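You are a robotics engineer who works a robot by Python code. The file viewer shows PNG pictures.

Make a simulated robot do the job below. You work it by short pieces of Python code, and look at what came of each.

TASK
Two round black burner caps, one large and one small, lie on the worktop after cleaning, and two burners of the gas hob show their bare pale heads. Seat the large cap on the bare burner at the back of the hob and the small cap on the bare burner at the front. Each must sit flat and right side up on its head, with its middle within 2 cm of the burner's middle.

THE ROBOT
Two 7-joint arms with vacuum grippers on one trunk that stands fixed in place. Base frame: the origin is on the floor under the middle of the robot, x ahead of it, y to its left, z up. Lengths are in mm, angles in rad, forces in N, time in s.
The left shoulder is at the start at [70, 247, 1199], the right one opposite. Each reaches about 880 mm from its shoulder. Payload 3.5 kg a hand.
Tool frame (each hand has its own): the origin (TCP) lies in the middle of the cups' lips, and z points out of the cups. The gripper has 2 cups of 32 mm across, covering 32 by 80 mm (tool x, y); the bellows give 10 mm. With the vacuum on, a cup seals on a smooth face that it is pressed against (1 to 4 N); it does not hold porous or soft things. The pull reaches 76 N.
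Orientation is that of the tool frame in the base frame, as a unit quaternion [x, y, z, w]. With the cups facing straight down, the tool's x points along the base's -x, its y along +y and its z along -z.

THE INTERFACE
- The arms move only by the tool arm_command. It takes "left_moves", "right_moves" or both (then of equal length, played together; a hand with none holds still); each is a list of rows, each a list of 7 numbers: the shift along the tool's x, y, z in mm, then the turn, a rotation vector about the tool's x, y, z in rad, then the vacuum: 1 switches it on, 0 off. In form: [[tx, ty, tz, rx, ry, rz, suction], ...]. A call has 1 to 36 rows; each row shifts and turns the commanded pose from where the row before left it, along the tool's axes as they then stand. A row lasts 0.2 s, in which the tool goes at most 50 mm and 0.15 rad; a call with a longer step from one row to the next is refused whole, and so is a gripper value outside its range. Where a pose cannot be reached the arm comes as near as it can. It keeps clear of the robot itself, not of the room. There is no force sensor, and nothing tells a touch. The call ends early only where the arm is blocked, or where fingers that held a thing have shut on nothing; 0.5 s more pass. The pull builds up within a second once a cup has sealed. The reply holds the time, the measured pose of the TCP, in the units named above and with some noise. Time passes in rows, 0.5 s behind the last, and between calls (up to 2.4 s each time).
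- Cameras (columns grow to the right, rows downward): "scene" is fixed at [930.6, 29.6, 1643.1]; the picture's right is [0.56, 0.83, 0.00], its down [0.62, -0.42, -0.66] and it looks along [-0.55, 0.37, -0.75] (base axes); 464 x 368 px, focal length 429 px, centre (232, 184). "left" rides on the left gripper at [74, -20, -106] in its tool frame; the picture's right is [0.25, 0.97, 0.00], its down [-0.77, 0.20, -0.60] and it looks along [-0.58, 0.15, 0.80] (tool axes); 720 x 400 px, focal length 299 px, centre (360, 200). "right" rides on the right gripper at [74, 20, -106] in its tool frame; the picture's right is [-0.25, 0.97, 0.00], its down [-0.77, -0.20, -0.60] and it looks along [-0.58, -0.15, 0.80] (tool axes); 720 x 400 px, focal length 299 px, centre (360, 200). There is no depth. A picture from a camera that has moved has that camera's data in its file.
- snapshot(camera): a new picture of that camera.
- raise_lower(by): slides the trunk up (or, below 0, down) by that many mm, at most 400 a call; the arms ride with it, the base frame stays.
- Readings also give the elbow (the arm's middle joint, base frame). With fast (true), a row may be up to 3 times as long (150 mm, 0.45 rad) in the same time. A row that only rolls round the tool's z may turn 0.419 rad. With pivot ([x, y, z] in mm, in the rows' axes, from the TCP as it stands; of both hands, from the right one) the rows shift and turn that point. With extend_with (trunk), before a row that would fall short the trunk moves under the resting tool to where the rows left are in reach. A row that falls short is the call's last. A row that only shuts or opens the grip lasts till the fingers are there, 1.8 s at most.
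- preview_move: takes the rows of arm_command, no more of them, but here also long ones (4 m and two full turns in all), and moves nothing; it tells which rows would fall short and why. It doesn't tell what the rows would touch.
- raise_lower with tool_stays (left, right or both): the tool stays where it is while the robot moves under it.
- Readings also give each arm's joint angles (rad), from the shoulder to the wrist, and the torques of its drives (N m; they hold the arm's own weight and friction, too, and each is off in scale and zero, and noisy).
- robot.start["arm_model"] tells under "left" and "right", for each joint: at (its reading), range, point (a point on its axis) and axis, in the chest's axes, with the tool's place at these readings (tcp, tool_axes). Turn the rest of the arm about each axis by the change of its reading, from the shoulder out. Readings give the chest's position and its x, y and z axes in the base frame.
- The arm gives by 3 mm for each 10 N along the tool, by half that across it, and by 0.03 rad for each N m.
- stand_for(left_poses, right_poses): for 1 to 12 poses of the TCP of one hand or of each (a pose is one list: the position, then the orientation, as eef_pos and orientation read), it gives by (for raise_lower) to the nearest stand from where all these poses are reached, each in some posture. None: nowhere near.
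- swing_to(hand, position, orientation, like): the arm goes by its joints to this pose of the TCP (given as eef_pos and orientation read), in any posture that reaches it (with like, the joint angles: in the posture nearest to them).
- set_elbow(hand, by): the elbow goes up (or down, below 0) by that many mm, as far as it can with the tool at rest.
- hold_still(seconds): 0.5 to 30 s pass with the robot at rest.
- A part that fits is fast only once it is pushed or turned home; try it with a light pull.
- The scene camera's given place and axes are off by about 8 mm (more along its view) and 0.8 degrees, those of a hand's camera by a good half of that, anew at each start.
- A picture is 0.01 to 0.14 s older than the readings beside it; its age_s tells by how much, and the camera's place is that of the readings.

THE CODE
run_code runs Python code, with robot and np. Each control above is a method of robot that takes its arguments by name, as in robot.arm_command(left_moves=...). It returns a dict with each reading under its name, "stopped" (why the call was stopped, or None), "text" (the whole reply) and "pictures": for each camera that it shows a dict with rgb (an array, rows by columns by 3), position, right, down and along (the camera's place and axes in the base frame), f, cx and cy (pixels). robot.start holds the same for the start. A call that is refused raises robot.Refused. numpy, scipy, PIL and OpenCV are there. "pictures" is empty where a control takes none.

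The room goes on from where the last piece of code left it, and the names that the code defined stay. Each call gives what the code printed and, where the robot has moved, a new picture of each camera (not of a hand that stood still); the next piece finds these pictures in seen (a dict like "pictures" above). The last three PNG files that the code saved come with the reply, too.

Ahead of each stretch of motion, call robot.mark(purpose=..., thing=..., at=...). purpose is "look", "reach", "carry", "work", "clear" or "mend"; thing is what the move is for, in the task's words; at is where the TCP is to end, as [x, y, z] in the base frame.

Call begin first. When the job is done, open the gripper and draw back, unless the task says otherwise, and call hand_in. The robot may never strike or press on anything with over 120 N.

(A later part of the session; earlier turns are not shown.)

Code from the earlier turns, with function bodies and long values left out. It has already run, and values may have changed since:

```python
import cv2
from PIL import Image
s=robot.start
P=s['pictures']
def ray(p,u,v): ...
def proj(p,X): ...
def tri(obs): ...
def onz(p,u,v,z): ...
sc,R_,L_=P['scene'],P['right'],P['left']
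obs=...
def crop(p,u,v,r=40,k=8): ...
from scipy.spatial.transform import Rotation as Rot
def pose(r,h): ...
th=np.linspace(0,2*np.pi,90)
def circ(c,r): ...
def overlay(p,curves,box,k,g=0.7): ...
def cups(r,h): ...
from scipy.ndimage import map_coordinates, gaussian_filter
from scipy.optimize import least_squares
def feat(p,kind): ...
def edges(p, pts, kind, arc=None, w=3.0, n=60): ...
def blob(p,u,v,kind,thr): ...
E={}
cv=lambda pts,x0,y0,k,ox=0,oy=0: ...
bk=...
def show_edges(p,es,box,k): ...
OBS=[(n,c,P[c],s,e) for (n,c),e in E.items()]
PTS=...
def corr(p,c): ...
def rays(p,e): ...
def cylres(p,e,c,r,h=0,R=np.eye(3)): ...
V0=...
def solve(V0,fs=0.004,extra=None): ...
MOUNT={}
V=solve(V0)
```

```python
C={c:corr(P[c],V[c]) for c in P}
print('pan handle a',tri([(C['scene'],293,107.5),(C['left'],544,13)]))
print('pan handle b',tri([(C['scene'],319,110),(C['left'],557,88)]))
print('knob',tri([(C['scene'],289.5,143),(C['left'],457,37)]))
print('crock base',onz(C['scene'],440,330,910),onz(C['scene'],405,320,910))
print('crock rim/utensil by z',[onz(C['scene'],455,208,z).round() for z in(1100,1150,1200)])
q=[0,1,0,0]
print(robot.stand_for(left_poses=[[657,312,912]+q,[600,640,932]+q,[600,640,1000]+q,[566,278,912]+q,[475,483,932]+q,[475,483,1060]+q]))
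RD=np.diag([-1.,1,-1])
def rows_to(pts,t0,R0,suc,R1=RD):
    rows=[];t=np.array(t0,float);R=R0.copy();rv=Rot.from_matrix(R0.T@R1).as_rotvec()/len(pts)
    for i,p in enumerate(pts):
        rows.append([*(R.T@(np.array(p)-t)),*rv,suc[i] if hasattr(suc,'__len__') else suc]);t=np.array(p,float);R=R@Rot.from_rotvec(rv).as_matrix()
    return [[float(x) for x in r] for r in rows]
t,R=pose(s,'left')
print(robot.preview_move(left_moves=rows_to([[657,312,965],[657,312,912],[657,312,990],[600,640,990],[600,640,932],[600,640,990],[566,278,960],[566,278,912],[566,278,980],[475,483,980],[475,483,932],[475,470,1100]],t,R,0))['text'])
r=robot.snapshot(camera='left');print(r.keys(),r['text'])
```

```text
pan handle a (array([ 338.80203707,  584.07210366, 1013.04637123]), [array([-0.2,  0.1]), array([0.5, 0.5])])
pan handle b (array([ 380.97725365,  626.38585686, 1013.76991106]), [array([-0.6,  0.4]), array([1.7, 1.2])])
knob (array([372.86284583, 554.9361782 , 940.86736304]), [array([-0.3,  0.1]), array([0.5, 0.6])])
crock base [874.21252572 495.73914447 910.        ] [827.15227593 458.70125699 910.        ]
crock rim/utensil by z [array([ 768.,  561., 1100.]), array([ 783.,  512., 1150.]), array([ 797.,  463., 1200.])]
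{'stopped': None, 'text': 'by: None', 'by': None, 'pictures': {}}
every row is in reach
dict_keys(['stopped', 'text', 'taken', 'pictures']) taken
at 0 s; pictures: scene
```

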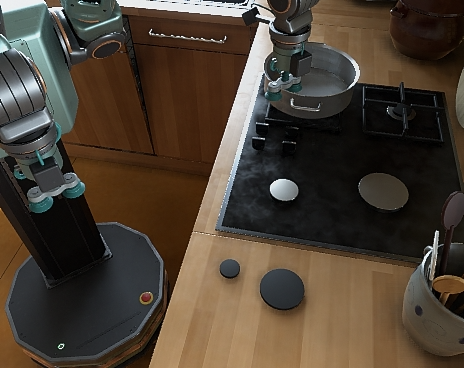

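```python
for p in [[657,312,912],[600,640,932],[600,640,1000],[566,278,912],[566,230,912],[475,483,932],[475,435,932],[475,483,1060]]:
    print(p,robot.stand_for(left_poses=[p+q])['text'])
AM=s['arm_model']['left']
def fk(qq,chest=np.array([1.3,.5,1198.5])):
    T=np.eye(4);pts=[]
    for a,p0,ax,qi in zip(AM['at'],AM['point'],AM['axis'],qq):
        pts.append((T@[*p0,1])[:3]+chest)
        Rm=Rot.from_rotvec(np.array(ax)/np.linalg.norm(ax)*(qi-a)).as_matrix();M=np.eye(4);M[:3,:3]=Rm;M[:3,3]=p0-Rm@p0;T=T@M
    return (T@[*AM['tcp'],1])[:3]+chest,T[:3,:3]@np.array(AM['tool_axes']).T,pts
rg=np.array(AM['range'])
def ik(p,Rt,q0,chest=np.array([1.3,.5,1198.5])):
    def f(qq):
        t,R,_=fk(qq,chest);return np.r_[t-p,300*Rot.from_matrix(Rt.T@R).as_rotvec(),2*(qq-q0)]
    return least_squares(f,np.clip(q0,rg[:,0]+1e-3,rg[:,1]-1e-3),bounds=(rg[:,0],rg[:,1])).x
qq=np.array(AM['at'])
for p in [[657,312,965],[657,312,912],[600,640,990],[600,640,932],[566,278,912],[475,483,932]]:
    qq=ik(np.array(p),RD,qq);print(p,qq.round(2),fk(qq)[0].round(1),fk(qq)[2][3].round())
```

```text
[657, 312, 912] by: -100.0
[600, 640, 932] by: None
[600, 640, 1000] by: None
[566, 278, 912] by: 0.0
[566, 230, 912] by: 0.0
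[475, 483, 932] by: 0.0
[475, 435, 932] by: 0.0
[475, 483, 1060] by: 0.0
[657, 312, 965] [ 2.03 -0.09 -0.51  1.21 -0.7  -0.75  0.35] [657. 312. 965.] [ 403.  230. 1333.]
[657, 312, 912] [ 1.93 -0.09 -0.5   1.18 -0.66 -0.68  0.34] [657. 312. 912.] [ 415.  231. 1299.]
[600, 640, 990] [ 1.92  0.59 -0.5   0.66 -0.68 -1.12 -0.08] [600. 640. 990.] [ 351.  459. 1273.]
[600, 640, 932] [ 1.8   0.61 -0.44  0.63 -0.65 -1.05 -0.09] [600. 640. 932.] [ 356.  461. 1236.]
[566, 278, 912] [ 2.16 -0.13 -0.29  1.68 -0.35 -0.48  0.11] [566. 278. 912.] [ 384.  210. 1370.]
[475, 483, 932] [ 2.22  0.17 -0.65  1.8  -0.46 -0.43 -0.34] [475. 483. 932.] [ 365.  325. 1389.]
at 0 s; pictures: scene
```

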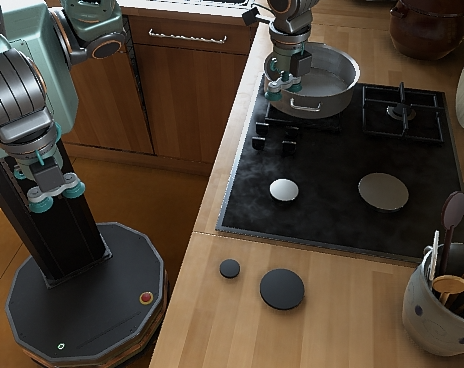

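```python
def bez(ctrl,vmax=45,n=None):
    ctrl=np.array(ctrl,float);ts=np.linspace(0,1,400)
    from scipy.special import comb
    k=len(ctrl)-1;Cv=sum(comb(k,i)*(ts**i*(1-ts)**(k-i))[:,None]*ctrl[i] for i in range(k+1))
    L=np.r_[0,np.cumsum(np.linalg.norm(np.diff(Cv,axis=0),axis=1))]
    for n in range(2,37):
        i=np.arange(n);w=np.minimum(1,np.minimum((i+.7)/2.7,(n-1-i+.6)/3.))
        w=w/w.sum()*L[-1]
        if w.max()<=vmax:break
    d=np.cumsum(w);return [np.array([np.interp(x,L,Cv[:,j]) for j in range(3)]) for x in d]
cmd=[*pose(s,'left')]
def go(pts,suc,R1=RD):
    global last
    rows=rows_to(pts,cmd[0],cmd[1],suc,R1)
    last=robot.arm_command(left_moves=rows)
    cmd[0]=np.array(pts[-1],float);cmd[1]=R1
    print(len(rows),'rows; stopped:',last['stopped']);print(last['text'])
    return last
goal=[657.2,312,960]
robot.mark(purpose='reach',thing='large cap',at=[657.2,312,913])
r1=go(bez([cmd[0],[560,380,1110],[657.2,312,1040],goal]),0)
```

```text
11 rows; stopped: None
time: 2.7
left_eef_pos: [657.6, 313.3, 961.0]
left_orientation: [0.0, 1.0, 0.001, 0.0]
left_joint angles: [2.021, -0.089, -0.517, 1.204, -0.709, -0.745, 0.36]
left_joint torques: [17.31, -1.15, -3.02, -6.48, 0.03, -0.1, -0.11]
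left_elbow: [402.3, 230.5, 1328.8]
right_eef_pos: [457.6, 30.2, 1174.2]
right_orientation: [0.0, 1.0, 0.001, -0.002]
right_joint angles: [2.475, -0.031, 1.122, 1.604, 1.047, -0.888, 0.098]
right_joint torques: [14.77, 6.21, 3.91, -7.15, -0.04, -0.01, 0.13]
right_elbow: [301.6, -206.3, 1468.7]
left joints allow a turn about the tool's z of: [3.84, -4.014]
trunk travel left (down, up): [-695.0, 145.0]
chest position: [1.3, 0.4, 1198.6]
chest axes: [[1.0, 0.0, -0.0001], [0.0, 1.0, -0.0001], [0.0001, 0.0001, 1.0]]
at 3 s; pictures: scene, left
```

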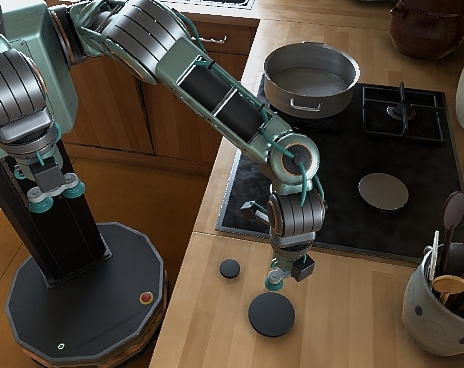

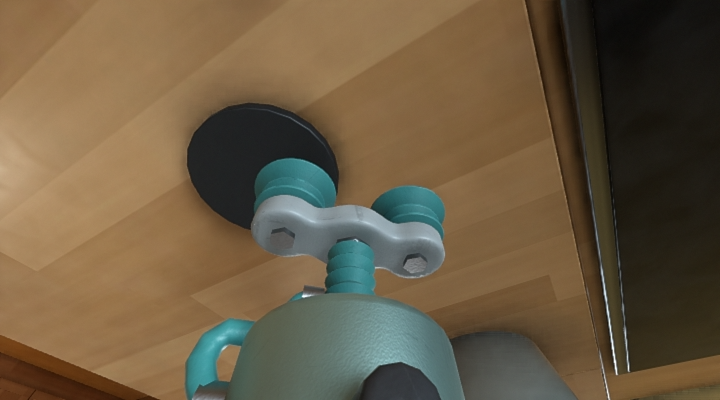

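```python
S1=dict(seen)
a=robot.snapshot(camera='scene')['pictures']['scene'];b=robot.snapshot(camera='left')['pictures']['left']
def fitxy(items,z,r,h,x0,freez=False):
    def f(x): return np.concatenate([cylres(corr(p,V[c]),e,np.array([x[0],x[1],x[2] if freez else z]),r,h) for c,p,e in items])
    so=least_squares(f,[*x0,z] if freez else x0,loss='soft_l1',f_scale=.4);return so.x.round(2),round(f(so.x).std(),2)
for ps,pl in((S1['scene'],S1['left']),(a,b)):
    es=edges(ps,blob(ps,271,314,'dark',-75),'dark',arc=[(310,230)],w=2.5)
    el=edges(pl,[(250,227),(215,210),(192,180),(188,150),(205,120),(245,103),(290,113),(325,142),(339,180)],'dark',arc=[(110,5)],w=4)
    print('scene',fitxy([('scene',ps,es)],916.6,41.65,6.4,[680,270]))
    print('left',fitxy([('left',pl,el)],916.6,41.65,6.4,[680,270]),fitxy([('left',pl,el)],916.6,41.65,6.4,[680,270],True),pl['position'])
    e2=edges(ps,blob(ps,230,268,'dark',-75),'dark',w=2.5)
    print('small',fitxy([('scene',ps,e2)],916.6,19.7,6.4,[560,250]))
Image.fromarray(show_edges(b,[el],(150,70,480,290),4)).save('a.png')
Image.fromarray(show_edges(a,[es,e2],(200,220,340,350),7)).save('b.png')
```

```text
scene (array([685.97, 265.07]), np.float64(0.19))
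left (array([686.24, 266.51]), np.float64(0.44)) (array([685.52, 267.14, 918.33]), np.float64(0.2)) [ 582.4  293.1 1066.7]
small (array([566.38, 254.19]), np.float64(0.09))
scene (array([689.23, 259.72]), np.float64(0.14))
left (array([687.18, 266.33]), np.float64(2.52)) (array([689.67, 264.3 , 910.58]), np.float64(2.14)) [ 582.4  293.2 1066.6]
small (array([566.37, 254.19]), np.float64(0.08))
at 3 s; pictures: a.png, b.png
```

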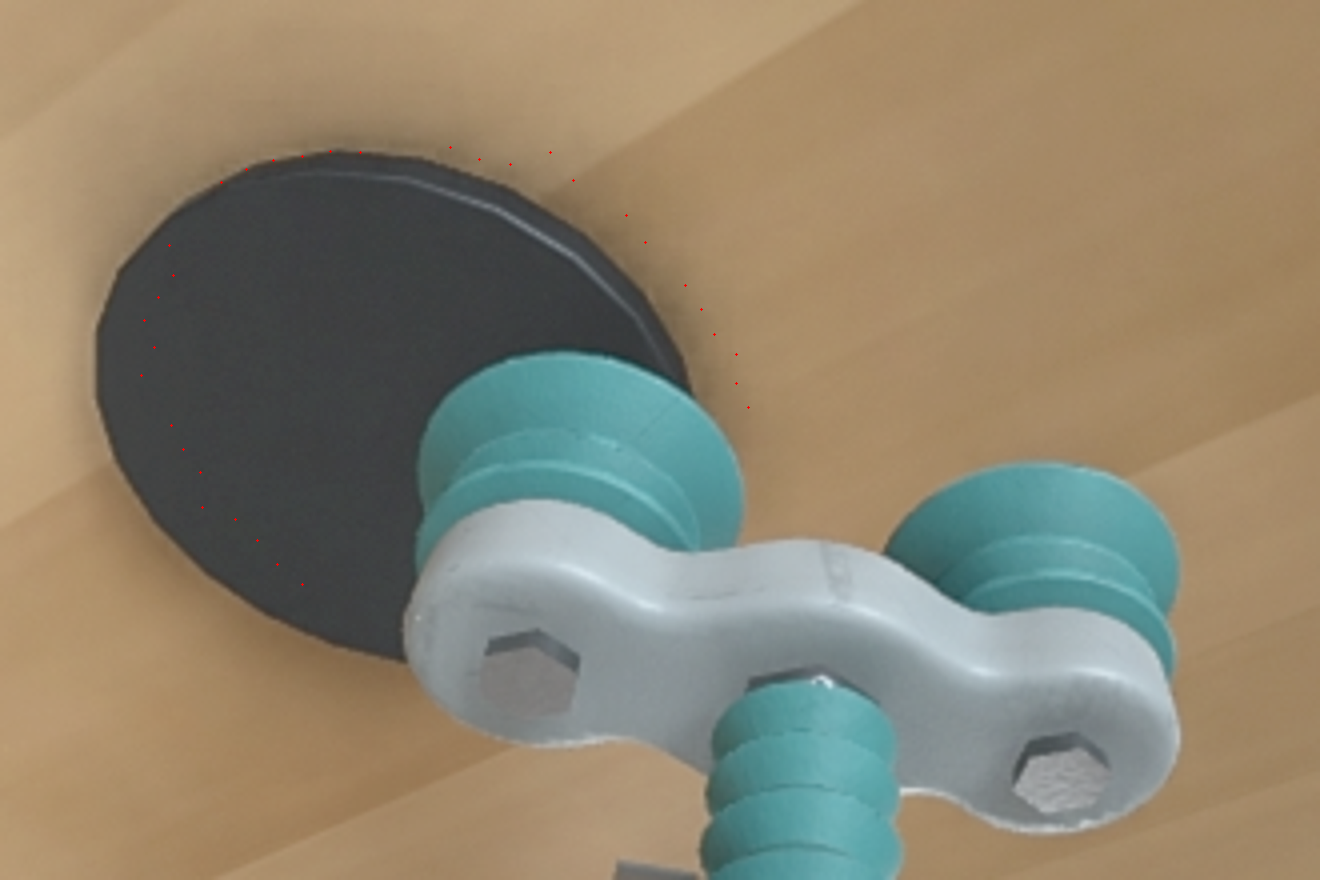

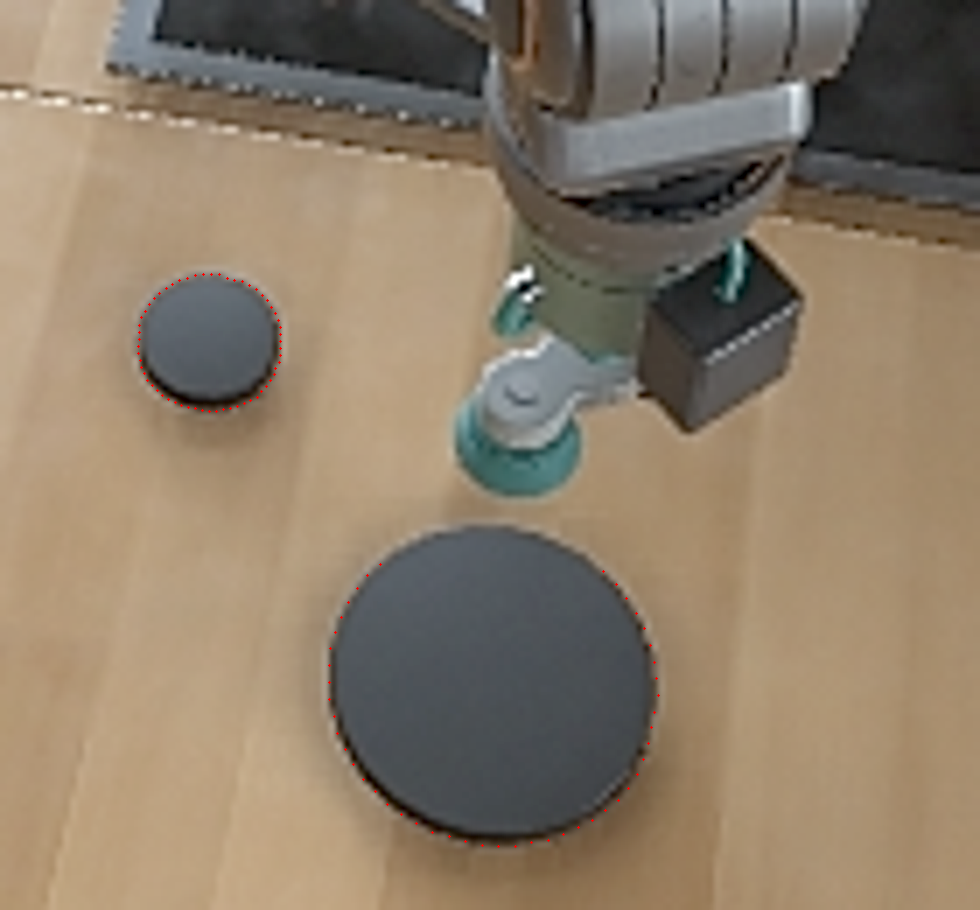

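```python
def outline(p,c,ctr,r,h=0):
    qq=corr(p,V[c]);pts=proj(qq,circ(ctr,r))
    if h: pts=np.vstack([pts,proj(qq,circ(np.array(ctr)-[0,0,h],r))])
    return cv2.convexHull(pts.astype(np.float32))[:,0,:]
xy=[689.2,259.7]
for i in range(3):
    ra=robot.snapshot(camera='scene');a=ra['pictures']['scene'];b=robot.snapshot(camera='left')['pictures']['left']
    es=edges(a,blob(a,270,318,'dark',-75),'dark',w=2.5)
    f1=fitxy([('scene',a,es)],916.6,41.65,6.4,xy);xy=f1[0]
    el=edges(b,outline(b,'left',[xy[0],xy[1]+1.5,917.5],41.65,6.4),'dark',arc=[(95,0)],w=4)
    print(ra['taken'],f1,fitxy([('left',b,el)],916.6,41.65,6.4,xy,True),b['position'])
Image.fromarray(show_edges(b,[el],(150,70,480,290),4)).save('a.png')
```

```text
(array([689.24, 259.73]), np.float64(0.14)) (array([689.91, 259.99, 918.24]), np.float64(0.27)) [ 582.4  293.2 1066.6]
 (array([689.24, 259.72]), np.float64(0.14)) (array([689.9 , 260.  , 918.25]), np.float64(0.29)) [ 582.4  293.2 1066.6]
 (array([689.27, 259.74]), np.float64(0.14)) (array([689.89, 260.  , 918.27]), np.float64(0.28)) [ 582.4  293.2 1066.6]
at 3 s; pictures: a.png
```

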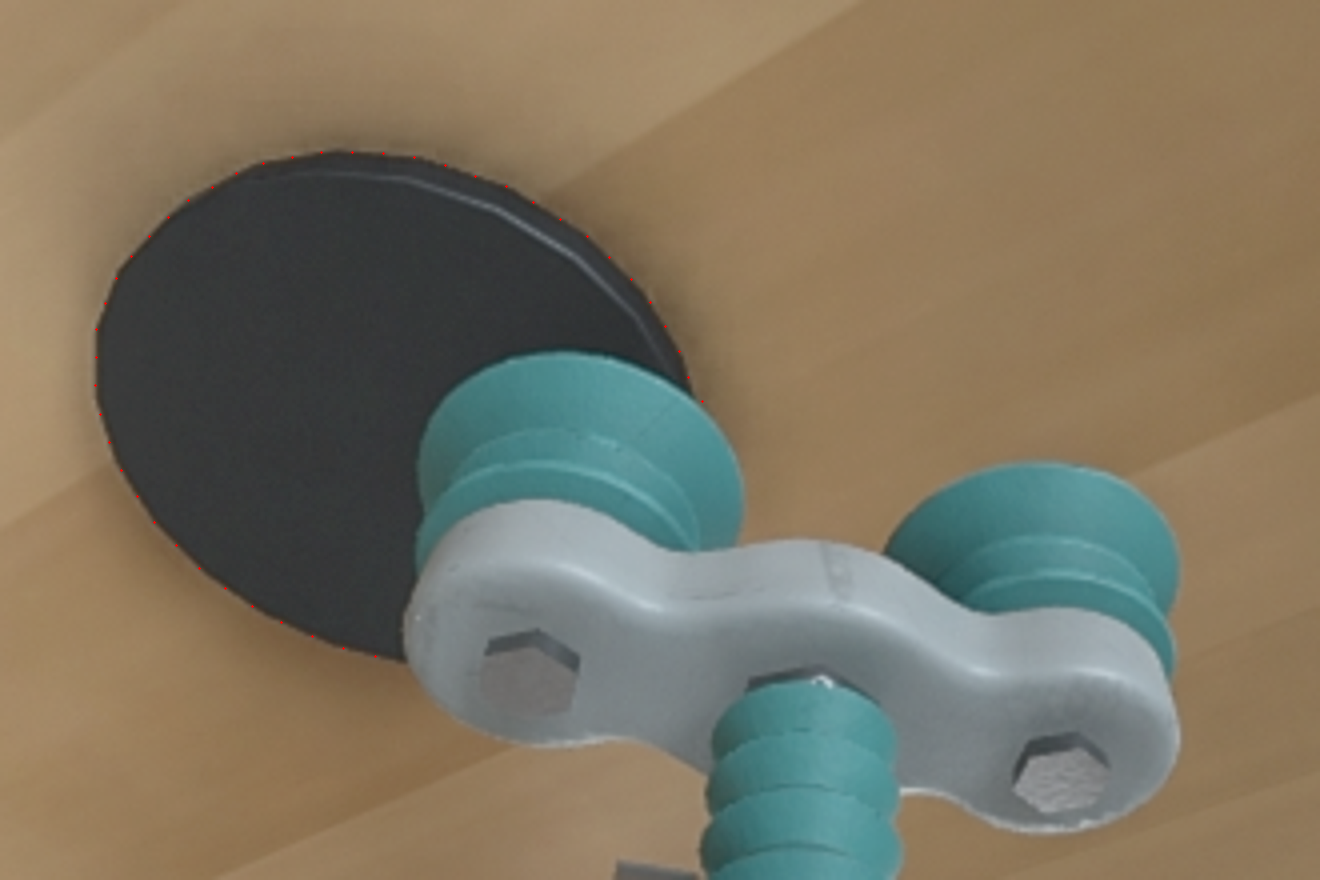

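```python
import inspect
EXTRA=[('left',b,el[:-1]),('scene',a,es)]
ec=edges(a,outline(a,'scene',np.array(r1['left_eef_pos'])+[0,-24,0],16.2),'teal',arc=[(0,180)],w=1.5,n=40)
OBS.append(('cupL-','scene',a,r1,ec))
def extra(W):
    return np.concatenate([cylres(corr(p,W[c]),e,np.array([*W['large2'],W['ztop'][0]+W['h'][1]-W['h'][0]]),W['large'][2],W['h'][1])/0.3*np.sqrt(min(1,10/len(e))) for c,p,e in EXTRA])
V=solve({**V,'large2':[689.5,260]},extra=extra)
def tcp_cam(p,c='left'):
    B=np.stack([p['right'],p['down'],p['along']],1);R=B@MOUNT[c][1].T;return p['position']-R@MOUNT[c][0],R
tc,Rc=tcp_cam(b);print(tc,Rc)
ztop=V['ztop'][0]+V['h'][1]-V['h'][0]
off=cmd[0]-tc; off[2]=-0.7
goal=np.array([*V['large2'],ztop-4])+off;print(goal,off)
pts=bez([cmd[0],[goal[0],goal[1],955],goal+[0,0,12]],vmax=28)+[goal+[0,0,5],goal+[0,0,1.5],goal]
print(np.round(pts,1),robot.preview_move(left_moves=rows_to(pts,*cmd,0))['text'])
assert abs(goal[2]-913)<2.5
robot.mark(purpose='reach',thing='large cap',at=goal.round(1).tolist())
r2=go(pts+[goal],[0]*(len(pts)-2)+[1,1,1])
```

```text
small scene 60 -0.01 0.09
small right 60 0.01 0.14
small left 60 0.01 0.12
large scene 60 0.0 0.21
large right 60 -0.05 0.17
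large left 60 -0.08 0.14
front scene 60 -0.01 0.17
back scene 60 -0.05 0.16
front left 37 0.01 0.17
back left 28 0.04 0.17
cupR- right 27 0.01 0.27
cupR+ right 31 -0.0 0.14
cupL- left 34 0.03 0.17
cupL+ left 25 0.01 0.16
cupR- scene 21 0.01 0.14
cupR+ scene 22 0.08 0.14
cupL- scene 20 -0.19 0.21
cupL+ scene 15 -0.02 0.16
cupL- scene 20 0.03 0.15
corner scene [0.02 0.  ]
corner left [-0.01 -0.01]
seam scene [-0.51 -0.15]
seam left [0.12 0.13]
scene [-12.956  -5.056  -8.845  -0.001  -0.004  -0.009   0.002] +- [2.051 1.25  2.324 0.001 0.003 0.001 0.003]
right [-2.112  1.257  9.913 -0.004 -0.002  0.011  0.001] +- [0.212 0.62  0.952 0.002 0.002 0.001 0.003]
left [ 2.707 -4.109  5.657 -0.001  0.001 -0.001 -0.002] +- [0.178 0.607 0.95  0.001 0.001 0.001 0.002]
small [567.74  254.501  19.747] +- [0.31  0.342 0.118]
large [658.465 312.301  41.635] +- [0.345 0.35  0.112]
ztop [917.613] +- [1.095]
h [6.165 6.822] +- [0.424 0.333]
front [476.54  459.356 930.121  31.866] +- [0.365 0.364 1.106 0.139]
back [600.517 639.824 930.436  54.172] +- [0.489 0.848 1.162 0.229]
cup [23.736 16.219 -0.208] +- [0.074 0.061 0.971]
corner [473.247 280.685 914.254] +- [0.796 0.892 1.852]
seam [448.355 239.988 907.694] +- [0.735 0.991 1.854]
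large2 [690.433 259.987] +- [0.202 0.181]
cost 45.27108890217888
[657.17320093 312.51858904 961.48274369] [[-1.000054    0.00047378  0.00152067]
 [ 0.00055767  0.99996887  0.00067685]
 [-0.00150983  0.00069095 -1.00004208]]
[690.46004955 259.46862042 913.57117324] [ 0.02679907 -0.51858904 -0.7       ]
[[661.5 305.2 959.2]
 [671.9 288.8 955.9]
 [685.1 267.9 945.3]
 [690.1 260.1 931.8]
 [690.5 259.5 925.6]
 [690.5 259.5 918.6]
 [690.5 259.5 915.1]
 [690.5 259.5 913.6]] every row is in reach
9 rows; stopped: None
time: 4.8
left_eef_pos: [688.3, 259.7, 915.8]
left_orientation: [0.0, 1.0, 0.001, -0.001]
left_joint angles: [1.874, -0.096, -0.405, 0.983, -0.628, -0.819, 0.452]
left_joint torques: [-15.52, -1.27, 4.82, 14.65, 0.06, 0.05, -0.16]
left_elbow: [419.1, 222.8, 1278.4]
right_eef_pos: [458.1, 29.2, 1175.8]
right_orientation: [0.0, 1.0, 0.001, -0.001]
right_joint angles: [2.475, -0.03, 1.122, 1.606, 1.045, -0.887, 0.098]
right_joint torques: [14.86, 7.15, 4.09, -6.54, -0.04, 0.0, 0.15]
right_elbow: [301.6, -206.3, 1468.7]
left joints allow a turn about the tool's z of: [4.189, -4.189]
trunk travel left (down, up): [-695.0, 145.0]
chest position: [-0.4, -0.5, 1199.0]
chest axes: [[1.0, 0.0, 0.0007], [0.0, 1.0, 0.0003], [-0.0007, -0.0003, 1.0]]
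at 5 s; pictures: scene, left
```

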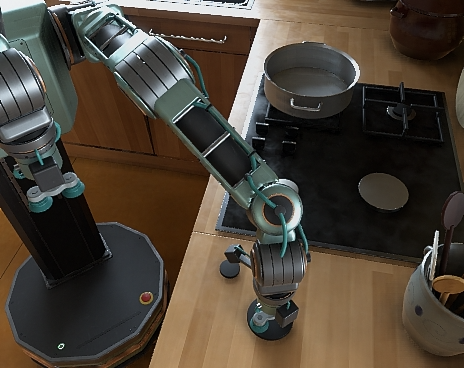

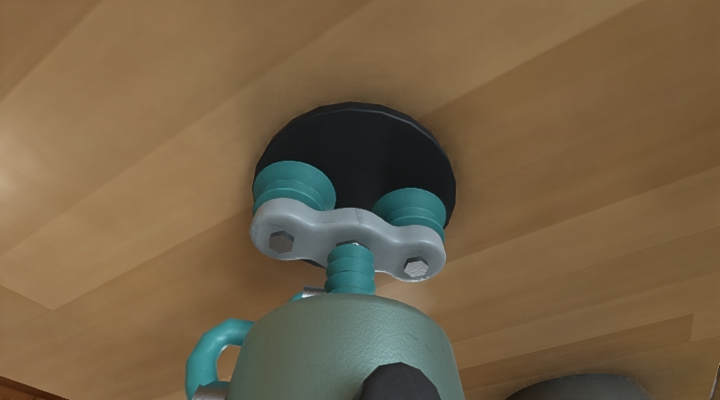

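```python
def jac(qq):
    qq=np.array(qq);t0=fk(qq)[0];return np.stack([(fk(qq+1e-4*np.eye(7)[i])[0]-t0)/1e-4 for i in range(7)],1)/1000
J=jac(r2['left_joint angles']);dT=np.array(r2['left_joint torques'])-r1['left_joint torques']
F=np.linalg.lstsq(J.T,dT,rcond=None)[0];print('force',F,J.T@F-dT)
b2=robot.snapshot(camera='left')['pictures']['left'];tc,Rc=tcp_cam(b2);print(tc)
def capfit(p,nm,ctr,arc,kind='dark',w=4):
    r=V[nm][2];h=V['h'][int(nm=='large')]
    for ww in(w,2):
        e=edges(p,outline(p,'left',ctr,r,h),kind,arc=arc,w=ww,n=90)
        ctr,sd=fitxy([('left',p,e)],ctr[2],r,h,ctr[:2],True)
    return ctr,sd,e
def cupz(p):
    t,R=tcp_cam(p);out=[];es=[]
    for sg,arc in((-1,[(190,10)]),(1,[(205,350)])):
        x=np.array([0,sg*V['cup'][0],-1.])
        for ww in(6,2):
            e=edges(p,outline(p,'left',t+R@x,V['cup'][1]),'teal',arc=arc,w=ww)
            so=least_squares(lambda z:cylres(corr(p,V['left']),e,t+R@[0,x[1],z[0]],V['cup'][1],0,R),[x[2]],loss='soft_l1',f_scale=.4);x[2]=so.x[0]
        out.append(round(x[2],2));es.append(e)
    return out,es
c2,sd,e=capfit(b2,'large',np.array([690.4,260,918.3]),[(185,20)]);print(c2,sd,c2-tc)
cz,es_=cupz(b2);print('cups z',cz,'free',cupz(b)[0])
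Image.fromarray(show_edges(b2,[e]+es_,(220,80,500,310),4)).save('a.png')
```

```text
force [-18.9534898   -3.44678779 -46.89196409] [-1.59482724 -1.17578087 -2.42157062 -3.23268026 -2.37577052 -3.0724723   0.04974661]
[690.32838315 259.76042882 916.94447633]
[690.78 260.59 917.6 ] 0.3 [0.45161685 0.82957118 0.65552367]
cups z [np.float64(-2.16), np.float64(-2.22)] free [np.float64(-0.36), np.float64(-0.67)]
at 5 s; pictures: a.png
```

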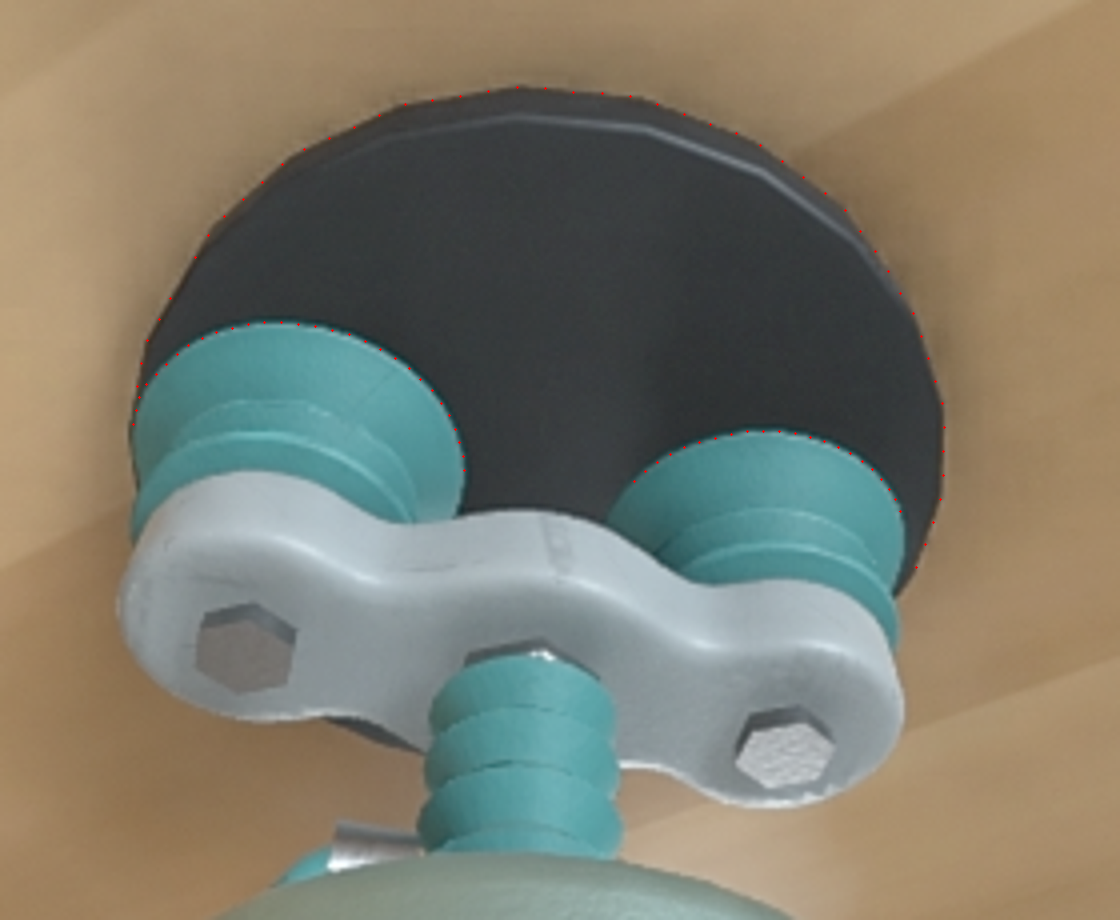

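```python
rel_large=c2-tc
goal=np.array([600.1,638.6,958])
pts=bez([cmd[0],cmd[0]+[0,0,75],cmd[0]+[-5,15,95],[goal[0]+5,goal[1]-30,1010],goal+[0,0,35],goal],vmax=45)
print(np.round(pts,1),robot.preview_move(left_moves=rows_to(pts+[goal-[0,0,25]],*cmd,1))['text'])
robot.mark(purpose='carry',thing='large cap',at=[600.1,638.6,936])
r3=go(pts,1)
```

```text
[[690.4 259.7 924.7]
 [688.8 265.7 950.7]
 [680.8 297.6 976.9]
 [671.  337.6 988.6]
 [661.  378.8 994.7]
 [651.  420.4 998. ]
 [641.1 462.  999.2]
 [631.2 503.7 998.8]
 [621.3 545.4 996.6]
 [611.7 586.9 991.5]
 [603.7 621.7 981.7]
 [600.3 637.5 966.5]
 [600.1 638.6 958. ]] every row is in reach
13 rows; stopped: None
time: 7.9
left_eef_pos: [599.4, 639.9, 957.8]
left_orientation: [0.0, 1.0, 0.0, 0.0]
left_joint angles: [1.813, 0.616, -0.482, 0.567, -0.784, -1.087, 0.023]
left_joint torques: [-9.56, 1.12, -0.02, 15.27, -0.11, -0.07, -0.13]
left_elbow: [348.7, 465.4, 1239.6]
right_eef_pos: [458.7, 29.3, 1174.3]
right_orientation: [0.0, 1.0, 0.001, -0.002]
right_joint angles: [2.475, -0.03, 1.124, 1.606, 1.045, -0.887, 0.098]
right_joint torques: [14.38, 6.43, 3.56, -7.0, 0.01, -0.07, 0.09]
right_elbow: [301.6, -206.3, 1468.7]
left joints allow a turn about the tool's z of: [3.142, -4.538]
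trunk travel left (down, up): [-695.0, 145.0]
chest position: [-0.5, -0.7, 1198.9]
chest axes: [[1.0, 0.0, -0.0003], [0.0, 1.0, 0.0001], [0.0003, -0.0001, 1.0]]
at 8 s; pictures: scene, left
```

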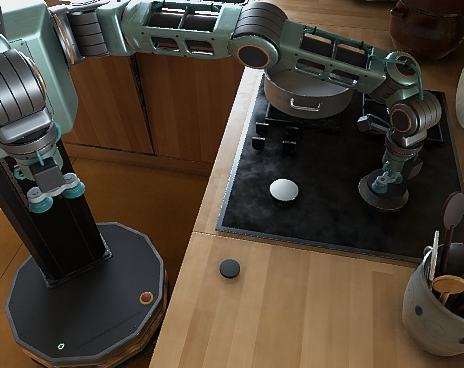

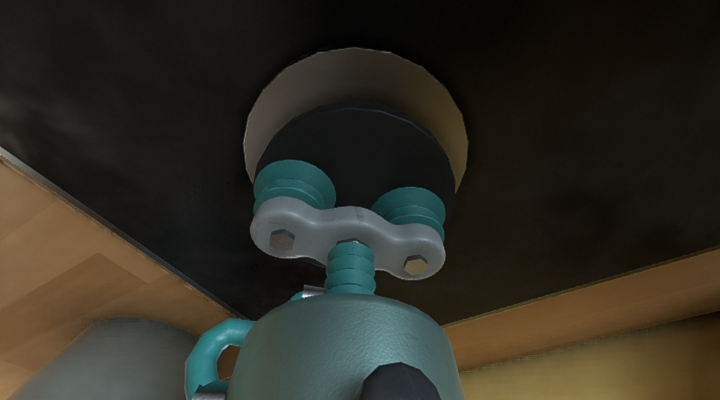

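```python
b3=robot.snapshot(camera='left')['pictures']['left'];tc,Rc=tcp_cam(b3);print(tc,Rc.round(4))
def headfit(p,nm,arc):
    ctr=V[nm][:3].copy();r=V[nm][3]
    for ww in(5,2):
        e=edges(p,outline(p,'left',ctr,r),'pale',arc=arc,w=ww,n=90)
        ctr,sd=fitxy([('left',p,e)],ctr[2],r,0,ctr[:2],True)
    return ctr,sd,e
hb,sd,eh=headfit(b3,'back',[(170,15)]);print('head',hb,sd)
c3,sd,e=capfit(b3,'large',tc+rel_large,[(195,355)]);print('cap',c3,sd,c3-tc)
cz,es_=cupz(b3);print(cz)
Image.fromarray(show_edges(b3,[e,eh]+es_,(220,30,500,290),4)).save('a.png')
```

```text
[599.34956466 638.77671674 957.12961787] [[-1.0001 -0.0005 -0.0004]
 [-0.0004  1.     -0.0004]
 [ 0.0004 -0.0004 -1.    ]]
head [599.12 639.59 928.13] 0.41
cap [599.83 639.6  956.97] 0.68 [ 0.48043534  0.82328326 -0.15961787]
[np.float64(-1.33), np.float64(-1.39)]
at 8 s; pictures: a.png
```

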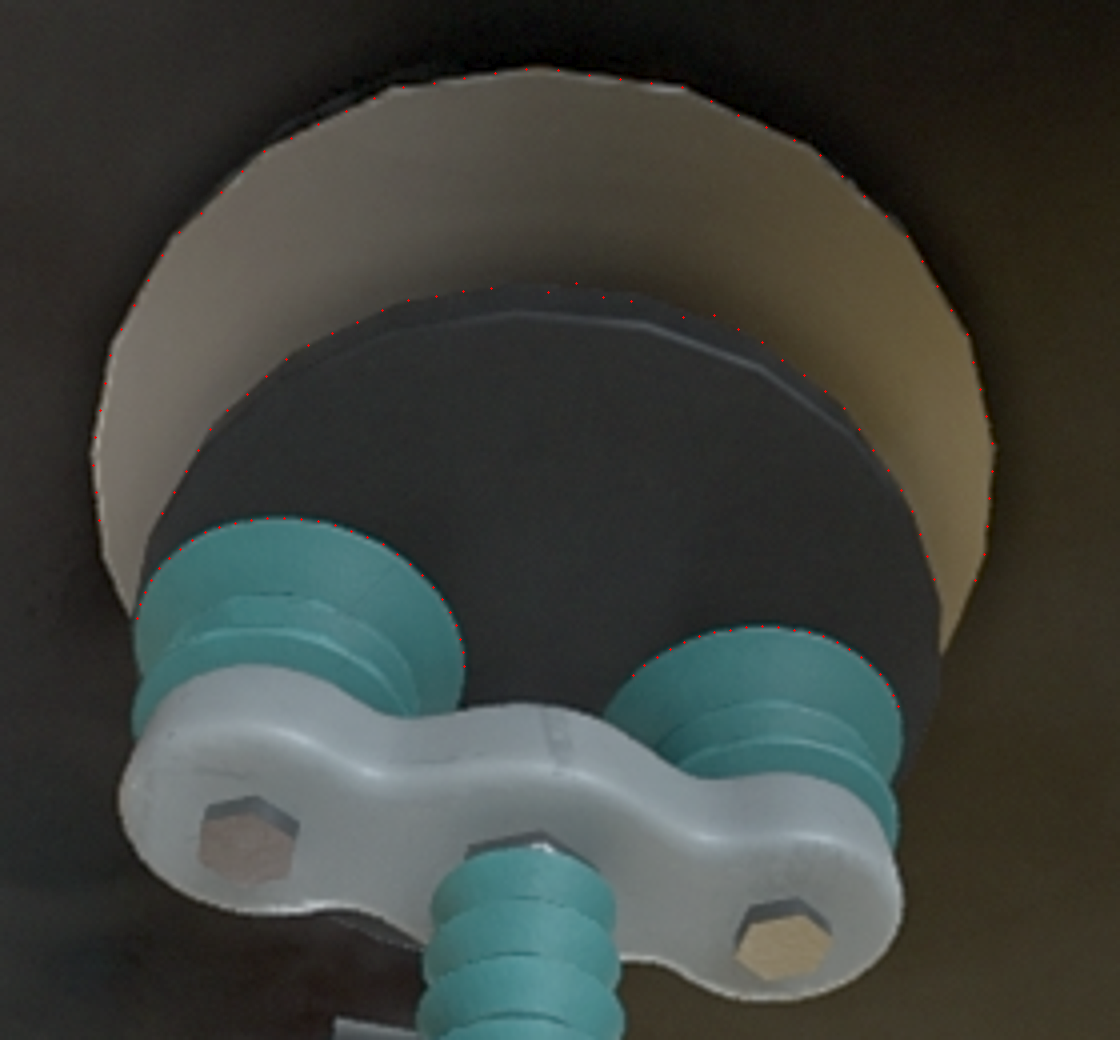

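```python
goal=cmd[0]+[-0.6,0,-23.2]
robot.mark(purpose='carry',thing='large cap',at=goal.round(1).tolist())
r4=go([goal+[0,0,15],goal+[0,0,7],goal+[0,0,2.5],goal],1)
b4=robot.snapshot(camera='left')['pictures']['left'];tc,Rc=tcp_cam(b4);print(tc)
hb,sd,eh=headfit(b4,'back',[(160,25)]);print('head',hb,sd)
c4,sd,e=capfit(b4,'large',tc+rel_large,[(195,355)]);print('cap',c4,sd,c4-tc)
cz,es_=cupz(b4);print(cz)
Image.fromarray(show_edges(b4,[e,eh]+es_,(200,50,520,310),4)).save('a.png')
```

```text
4 rows; stopped: None
time: 8.9
left_eef_pos: [598.7, 639.3, 938.2]
left_orientation: [0.0, 1.0, 0.001, -0.001]
left_joint angles: [1.772, 0.616, -0.468, 0.56, -0.766, -1.059, 0.012]
left_joint torques: [-12.04, 1.58, 1.29, 16.82, -0.25, -0.08, -0.12]
left_elbow: [354.7, 464.9, 1228.8]
right_eef_pos: [456.8, 29.7, 1175.9]
right_orientation: [0.0, 1.0, 0.002, -0.001]
right_joint angles: [2.475, -0.03, 1.124, 1.606, 1.045, -0.887, 0.098]
right_joint torques: [14.19, 6.85, 4.44, -6.49, -0.2, 0.08, 0.11]
right_elbow: [303.2, -208.5, 1471.6]
left joints allow a turn about the tool's z of: [3.142, -4.538]
trunk travel left (down, up): [-695.0, 145.0]
chest position: [-1.3, -0.4, 1199.3]
chest axes: [[1.0, 0.0001, 0.0004], [-0.0001, 1.0, 0.0006], [-0.0004, -0.0006, 1.0]]
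[597.8802972  636.89225034 937.75734217]
head [599.71 639.13 928.86] 0.88
cap [598.41 637.73 937.16] 0.32 [ 0.5297028   0.83774966 -0.59734217]
[np.float64(-1.11), np.float64(-1.24)]
at 9 s; pictures: scene, left, a.png
```

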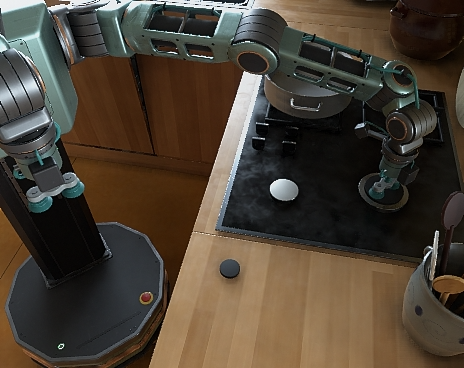

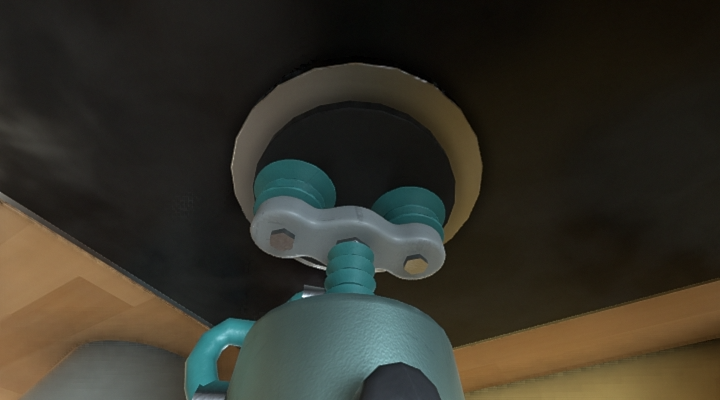

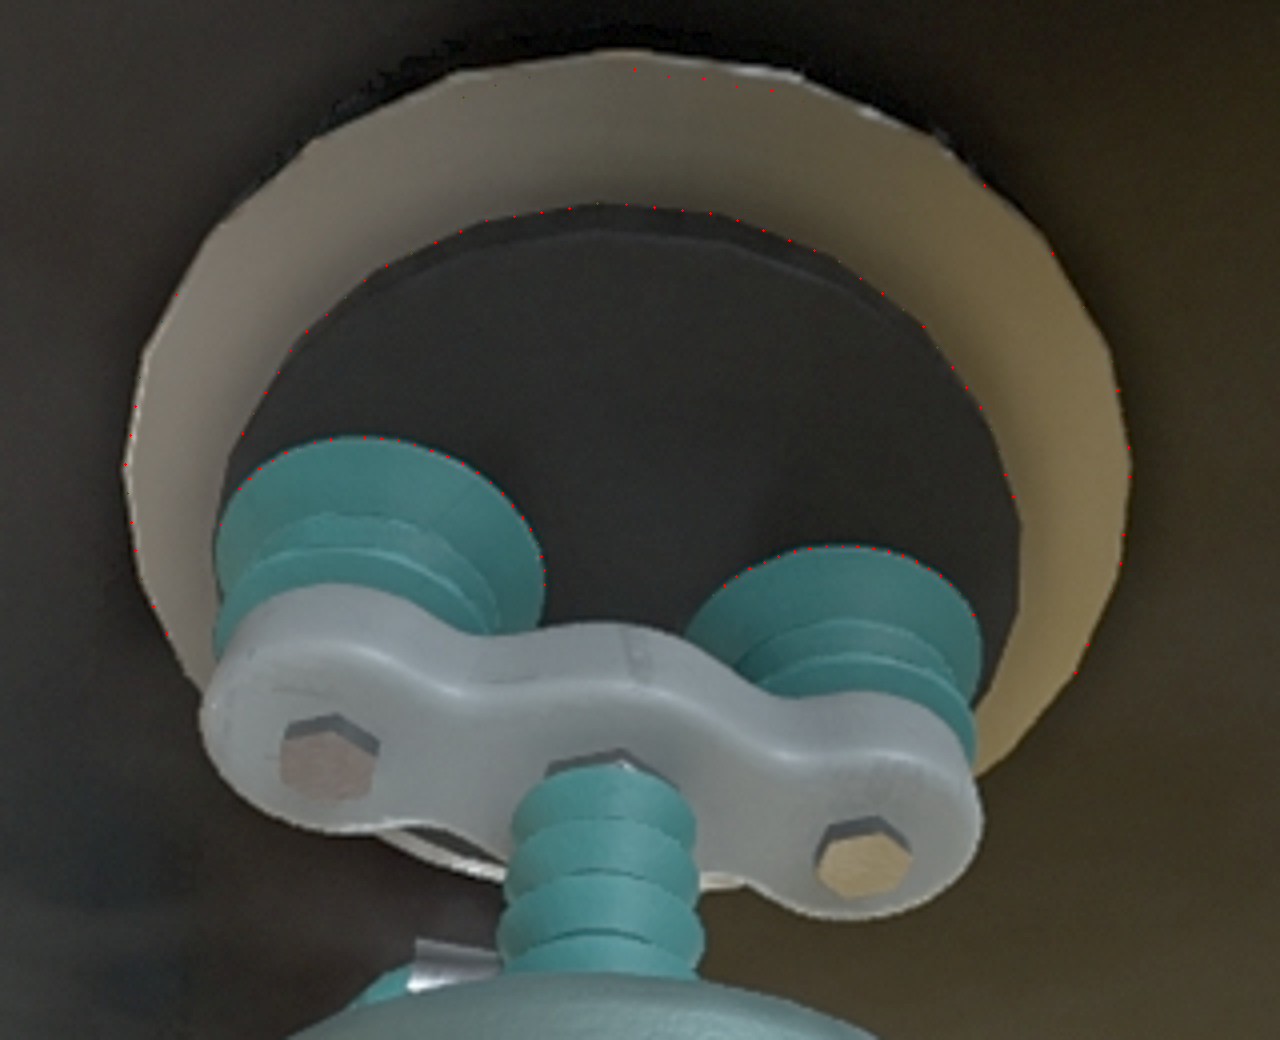

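```python
def headfit(p,nm,arc,ctr=None):
    ctr=V[nm][:3].copy() if ctr is None else np.array(ctr,float);r=V[nm][3]
    for ww in(10,4,2):
        e=edges(p,outline(p,'left',ctr,r),'pale',arc=arc,w=ww,n=90)
        ctr,sd=fitxy([('left',p,e)],ctr[2],r,0,ctr[:2],True)
    return ctr,sd,e
b4=robot.snapshot(camera='left')['pictures']['left'];tc,Rc=tcp_cam(b4);print(tc)
hb,sd,eh=headfit(b4,'back',[(160,25)]);print('head',hb,sd,len(eh))
c4,sd,e=capfit(b4,'large',tc+rel_large,[(195,355)]);print('cap',c4,sd,'gap',c4[2]-V['h'][1]-hb[2])
a=robot.snapshot(camera='scene')['pictures']['scene']
print('small',fitxy([('scene',a,edges(a,blob(a,230,268,'dark',-75),'dark',w=2.5))],V['ztop'][0],V['small'][2],V['h'][0],[560,250]))
```

```text
[597.8802972  636.89225034 937.75734217]
head [598.71 638.85 928.23] 0.51 58
cap [598.41 637.73 937.14] 0.31 gap 2.087569811830008
small (array([567.79, 254.45]), np.float64(0.08))
at 9 s; pictures: none, as the robot has not moved
```

```python
for r in(r1,r2,r3,r4): print(fk(np.array(r['left_joint angles']))[0].round(1),r['left_eef_pos'])
goal=cmd[0]+[0.2,0.6,-2.5]
robot.mark(purpose='carry',thing='large cap',at=goal.round(1).tolist())
r5=go([goal],1)
b5=robot.snapshot(camera='left')['pictures']['left'];tc,Rc=tcp_cam(b5);print(tc)
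hb,sd,eh=headfit(b5,'back',[(160,25)]);print('head',hb,sd,len(eh))
c5,sd,e=capfit(b5,'large',tc+rel_large,[(195,355)]);print('cap',c5,sd,'gap',c5[2]-V['h'][1]-hb[2]);print(cupz(b5)[0])
```

```text
[657.7 313.4 961.2] [657.6, 313.3, 961.0]
[690.6 261.2 915. ] [688.3, 259.7, 915.8]
[600.6 639.6 956.5] [599.4, 639.9, 957.8]
[600.5 639.  936.7] [598.7, 639.3, 938.2]
1 rows; stopped: None
time: 9.3
left_eef_pos: [598.7, 639.3, 938.0]
left_orientation: [0.0, 1.0, 0.001, -0.001]
left_joint angles: [1.766, 0.618, -0.459, 0.552, -0.761, -1.066, 0.009]
left_joint torques: [-13.49, 1.75, 0.52, 17.61, 0.0, 0.02, -0.19]
left_elbow: [353.1, 464.3, 1224.9]
right_eef_pos: [457.0, 29.3, 1175.1]
right_orientation: [0.0, 1.0, 0.002, -0.001]
right_joint angles: [2.475, -0.03, 1.124, 1.606, 1.045, -0.887, 0.098]
right_joint torques: [14.25, 6.58, 3.51, -6.67, 0.0, -0.01, 0.16]
right_elbow: [302.4, -208.3, 1469.9]
left joints allow a turn about the tool's z of: [3.142, -4.363]
trunk travel left (down, up): [-695.0, 145.0]
chest position: [-0.3, -2.1, 1198.2]
chest axes: [[1.0, 0.0001, 0.0009], [-0.0001, 1.0, 0.0011], [-0.0009, -0.0011, 1.0]]
[597.90677821 636.91833336 937.58283033]
head [598.7  638.86 928.25] 0.51 58
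cap [598.41 637.74 937.22] 0.31 gap 2.147569811830067
[np.float64(-1.29), np.float64(-1.36)]
at 9 s; pictures: scene
```

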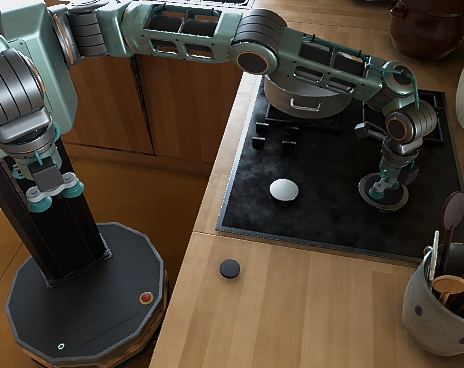

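```python
robot.mark(purpose='clear',thing='large cap',at=[599.7,639.2,960])
p0=cmd[0].copy()
goal=np.array([567.8,277.8,950])
path=bez([p0+[0,0,6],p0+[0,0,70],p0+[-3,-20,85],[goal[0]+3,goal[1]+30,1010],goal+[0,0,35],goal],vmax=45)
print(np.round(path,1))
r6=go([p0,p0+[0,0,2],p0+[0,0,6]]+path[:2],0)
robot.mark(purpose='reach',thing='small cap',at=[567.8,277.8,914])
r7=go(bez([cmd[0],cmd[0]+[-3,-40,45],[goal[0]+3,goal[1]+30,1015],goal+[0,0,35],goal],vmax=45),0)
```

```text
[[ 599.6  638.8  949.7]
 [ 598.6  628.8  974.8]
 [ 595.1  590.1  994. ]
 [ 591.2  547.  1000.8]
 [ 587.4  503.4 1003.2]
 [ 583.6  459.7 1003. ]
 [ 579.8  416.1 1000.7]
 [ 576.1  372.6  996.3]
 [ 572.3  329.6  988.5]
 [ 569.3  294.1  975.6]
 [ 567.9  278.9  958.7]
 [ 567.8  277.8  950. ]]
5 rows; stopped: None
time: 11.5
left_eef_pos: [598.8, 628.3, 974.8]
left_orientation: [0.0, 1.0, 0.001, -0.001]
left_joint angles: [1.885, 0.571, -0.559, 0.656, -0.817, -1.052, 0.047]
left_joint torques: [16.07, -5.87, -1.18, -7.38, -0.15, -0.05, -0.1]
left_elbow: [354.8, 453.4, 1264.2]
right_eef_pos: [459.2, 30.9, 1173.5]
right_orientation: [0.0, 1.0, 0.001, -0.002]
right_joint angles: [2.475, -0.03, 1.124, 1.606, 1.045, -0.887, 0.098]
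right_joint torques: [14.66, 7.17, 4.71, -5.89, -0.02, 0.06, 0.16]
right_elbow: [302.4, -208.3, 1469.9]
left joints allow a turn about the tool's z of: [3.316, -4.538]
trunk travel left (down, up): [-695.0, 145.0]
chest position: [1.2, 0.6, 1199.0]
chest axes: [[1.0, 0.0, -0.0001], [0.0, 1.0, 0.0], [0.0001, 0.0, 1.0]]
11 rows; stopped: None
time: 14.8
left_eef_pos: [567.9, 279.0, 949.4]
left_orientation: [0.0, 1.0, 0.001, -0.001]
left_joint angles: [2.178, -0.25, -0.483, 1.67, -0.618, -0.506, 0.232]
left_joint torques: [15.33, -0.48, -4.02, -5.58, 0.0, -0.16, -0.18]
left_elbow: [372.6, 170.7, 1372.5]
right_eef_pos: [459.2, 30.9, 1173.5]
right_orientation: [0.0, 1.0, 0.001, -0.002]
right_joint angles: [2.475, -0.03, 1.124, 1.606, 1.047, -0.888, 0.098]
right_joint torques: [14.33, 6.03, 4.27, -7.23, -0.03, 0.05, 0.17]
right_elbow: [302.4, -208.3, 1469.9]
left joints allow a turn about the tool's z of: [1.222, -3.491]
trunk travel left (down, up): [-695.0, 145.0]
chest position: [1.2, 0.6, 1198.7]
chest axes: [[1.0, 0.0, -0.0001], [0.0, 1.0, 0.0], [0.0001, 0.0, 1.0]]
at 15 s; pictures: scene, left
```

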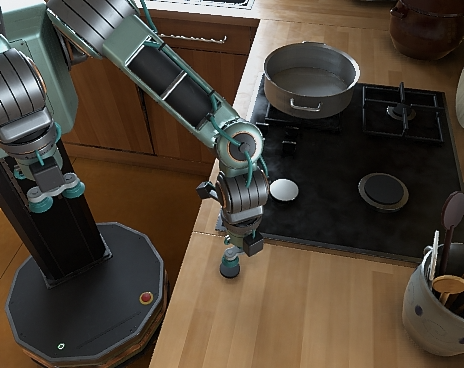

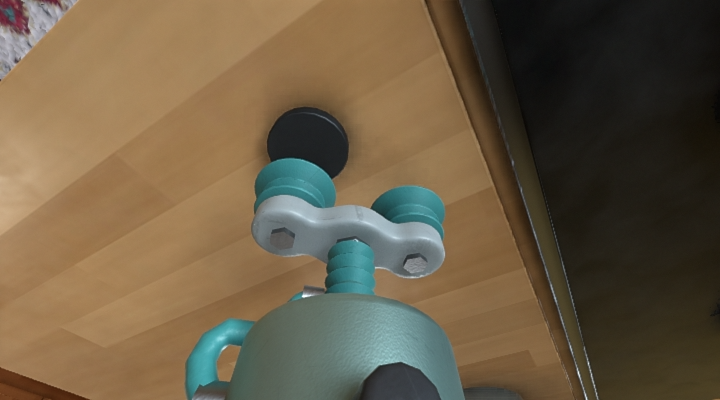

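```python
for pl in(seen['left'],robot.snapshot(camera='left')['pictures']['left']):
    tc,Rc=tcp_cam(pl)
    c7,sd,e=capfit(pl,'small',np.array([567.8,254.5,917.6]),[(165,50)]);print('tcp',tc,'cap',c7,sd,fitxy([('left',pl,e)],917.6,V['small'][2],6.6,c7[:2]))
print(cmd[0])
Image.fromarray(show_edges(pl,[e],(220,80,460,290),4)).save('a.png')
```

```text
tcp [568.13389649 278.33414892 949.42116736] cap [566.55 254.64 916.44] 0.15 (array([566.28, 254.7 ]), np.float64(0.25))
tcp [568.13389649 278.33414892 949.42116736] cap [566.55 254.64 916.47] 0.16 (array([566.28, 254.7 ]), np.float64(0.25))
[567.8 277.8 950. ]
at 15 s; pictures: a.png
```

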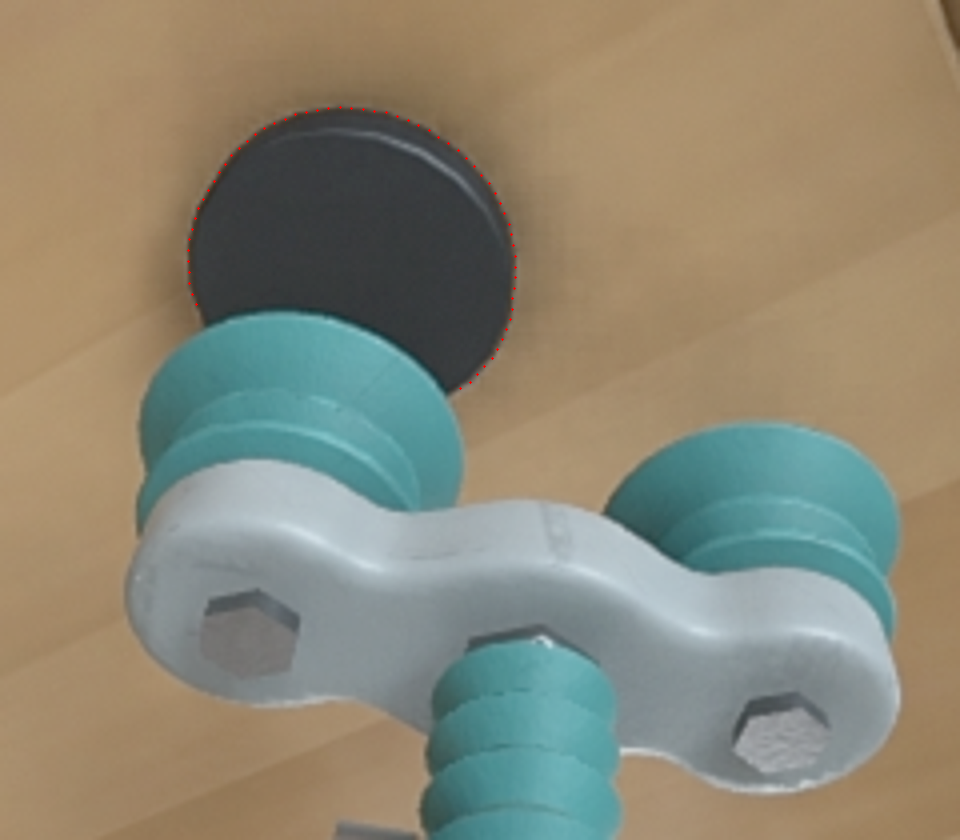

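```python
goal=np.array([566.5,277.9,914.5])
robot.mark(purpose='reach',thing='small cap',at=goal.tolist())
r8=go([goal+[0.5,0,25],goal+[0,0,12],goal+[0,0,5],goal+[0,0,1.5],goal,goal],[0,0,0,1,1,1])
b8=robot.snapshot(camera='left')['pictures']['left'];tc,Rc=tcp_cam(b8)
c8,sd,e=capfit(b8,'small',np.array([566.5,254.6,917.3]),[(200,10)]);print('tcp',tc,'cap',c8,sd,c8-tc);cz,es_=cupz(b8);print(cz)
Image.fromarray(show_edges(b8,[e]+es_,(220,100,470,300),4)).save('a.png')
```

```text
6 rows; stopped: None
time: 16.1
left_eef_pos: [566.9, 280.0, 916.3]
left_orientation: [0.0, 1.0, -0.009, -0.001]
left_joint angles: [2.124, -0.201, -0.424, 1.663, -0.545, -0.461, 0.192]
left_joint torques: [2.64, -0.66, 2.6, 2.53, 0.65, -0.27, -0.19]
left_elbow: [384.4, 187.9, 1361.4]
right_eef_pos: [458.8, 30.9, 1173.7]
right_orientation: [0.0, 1.0, 0.001, -0.001]
right_joint angles: [2.475, -0.03, 1.124, 1.606, 1.045, -0.887, 0.098]
right_joint torques: [14.15, 6.42, 3.36, -6.57, -0.01, 0.0, 0.07]
right_elbow: [300.4, -207.9, 1472.8]
left joints allow a turn about the tool's z of: [1.92, -3.491]
trunk travel left (down, up): [-695.0, 145.0]
chest position: [0.7, 0.6, 1199.2]
chest axes: [[1.0, 0.0, 0.0003], [0.0, 1.0, 0.0], [-0.0003, 0.0, 1.0]]
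tcp [565.16281152 277.8746828  916.03682992] cap [566.05 253.54 916.17] 0.14 [  0.88718848 -24.3346828    0.13317008]
[np.float64(-1.82), np.float64(-1.42)]
at 16 s; pictures: scene, left, a.png
```

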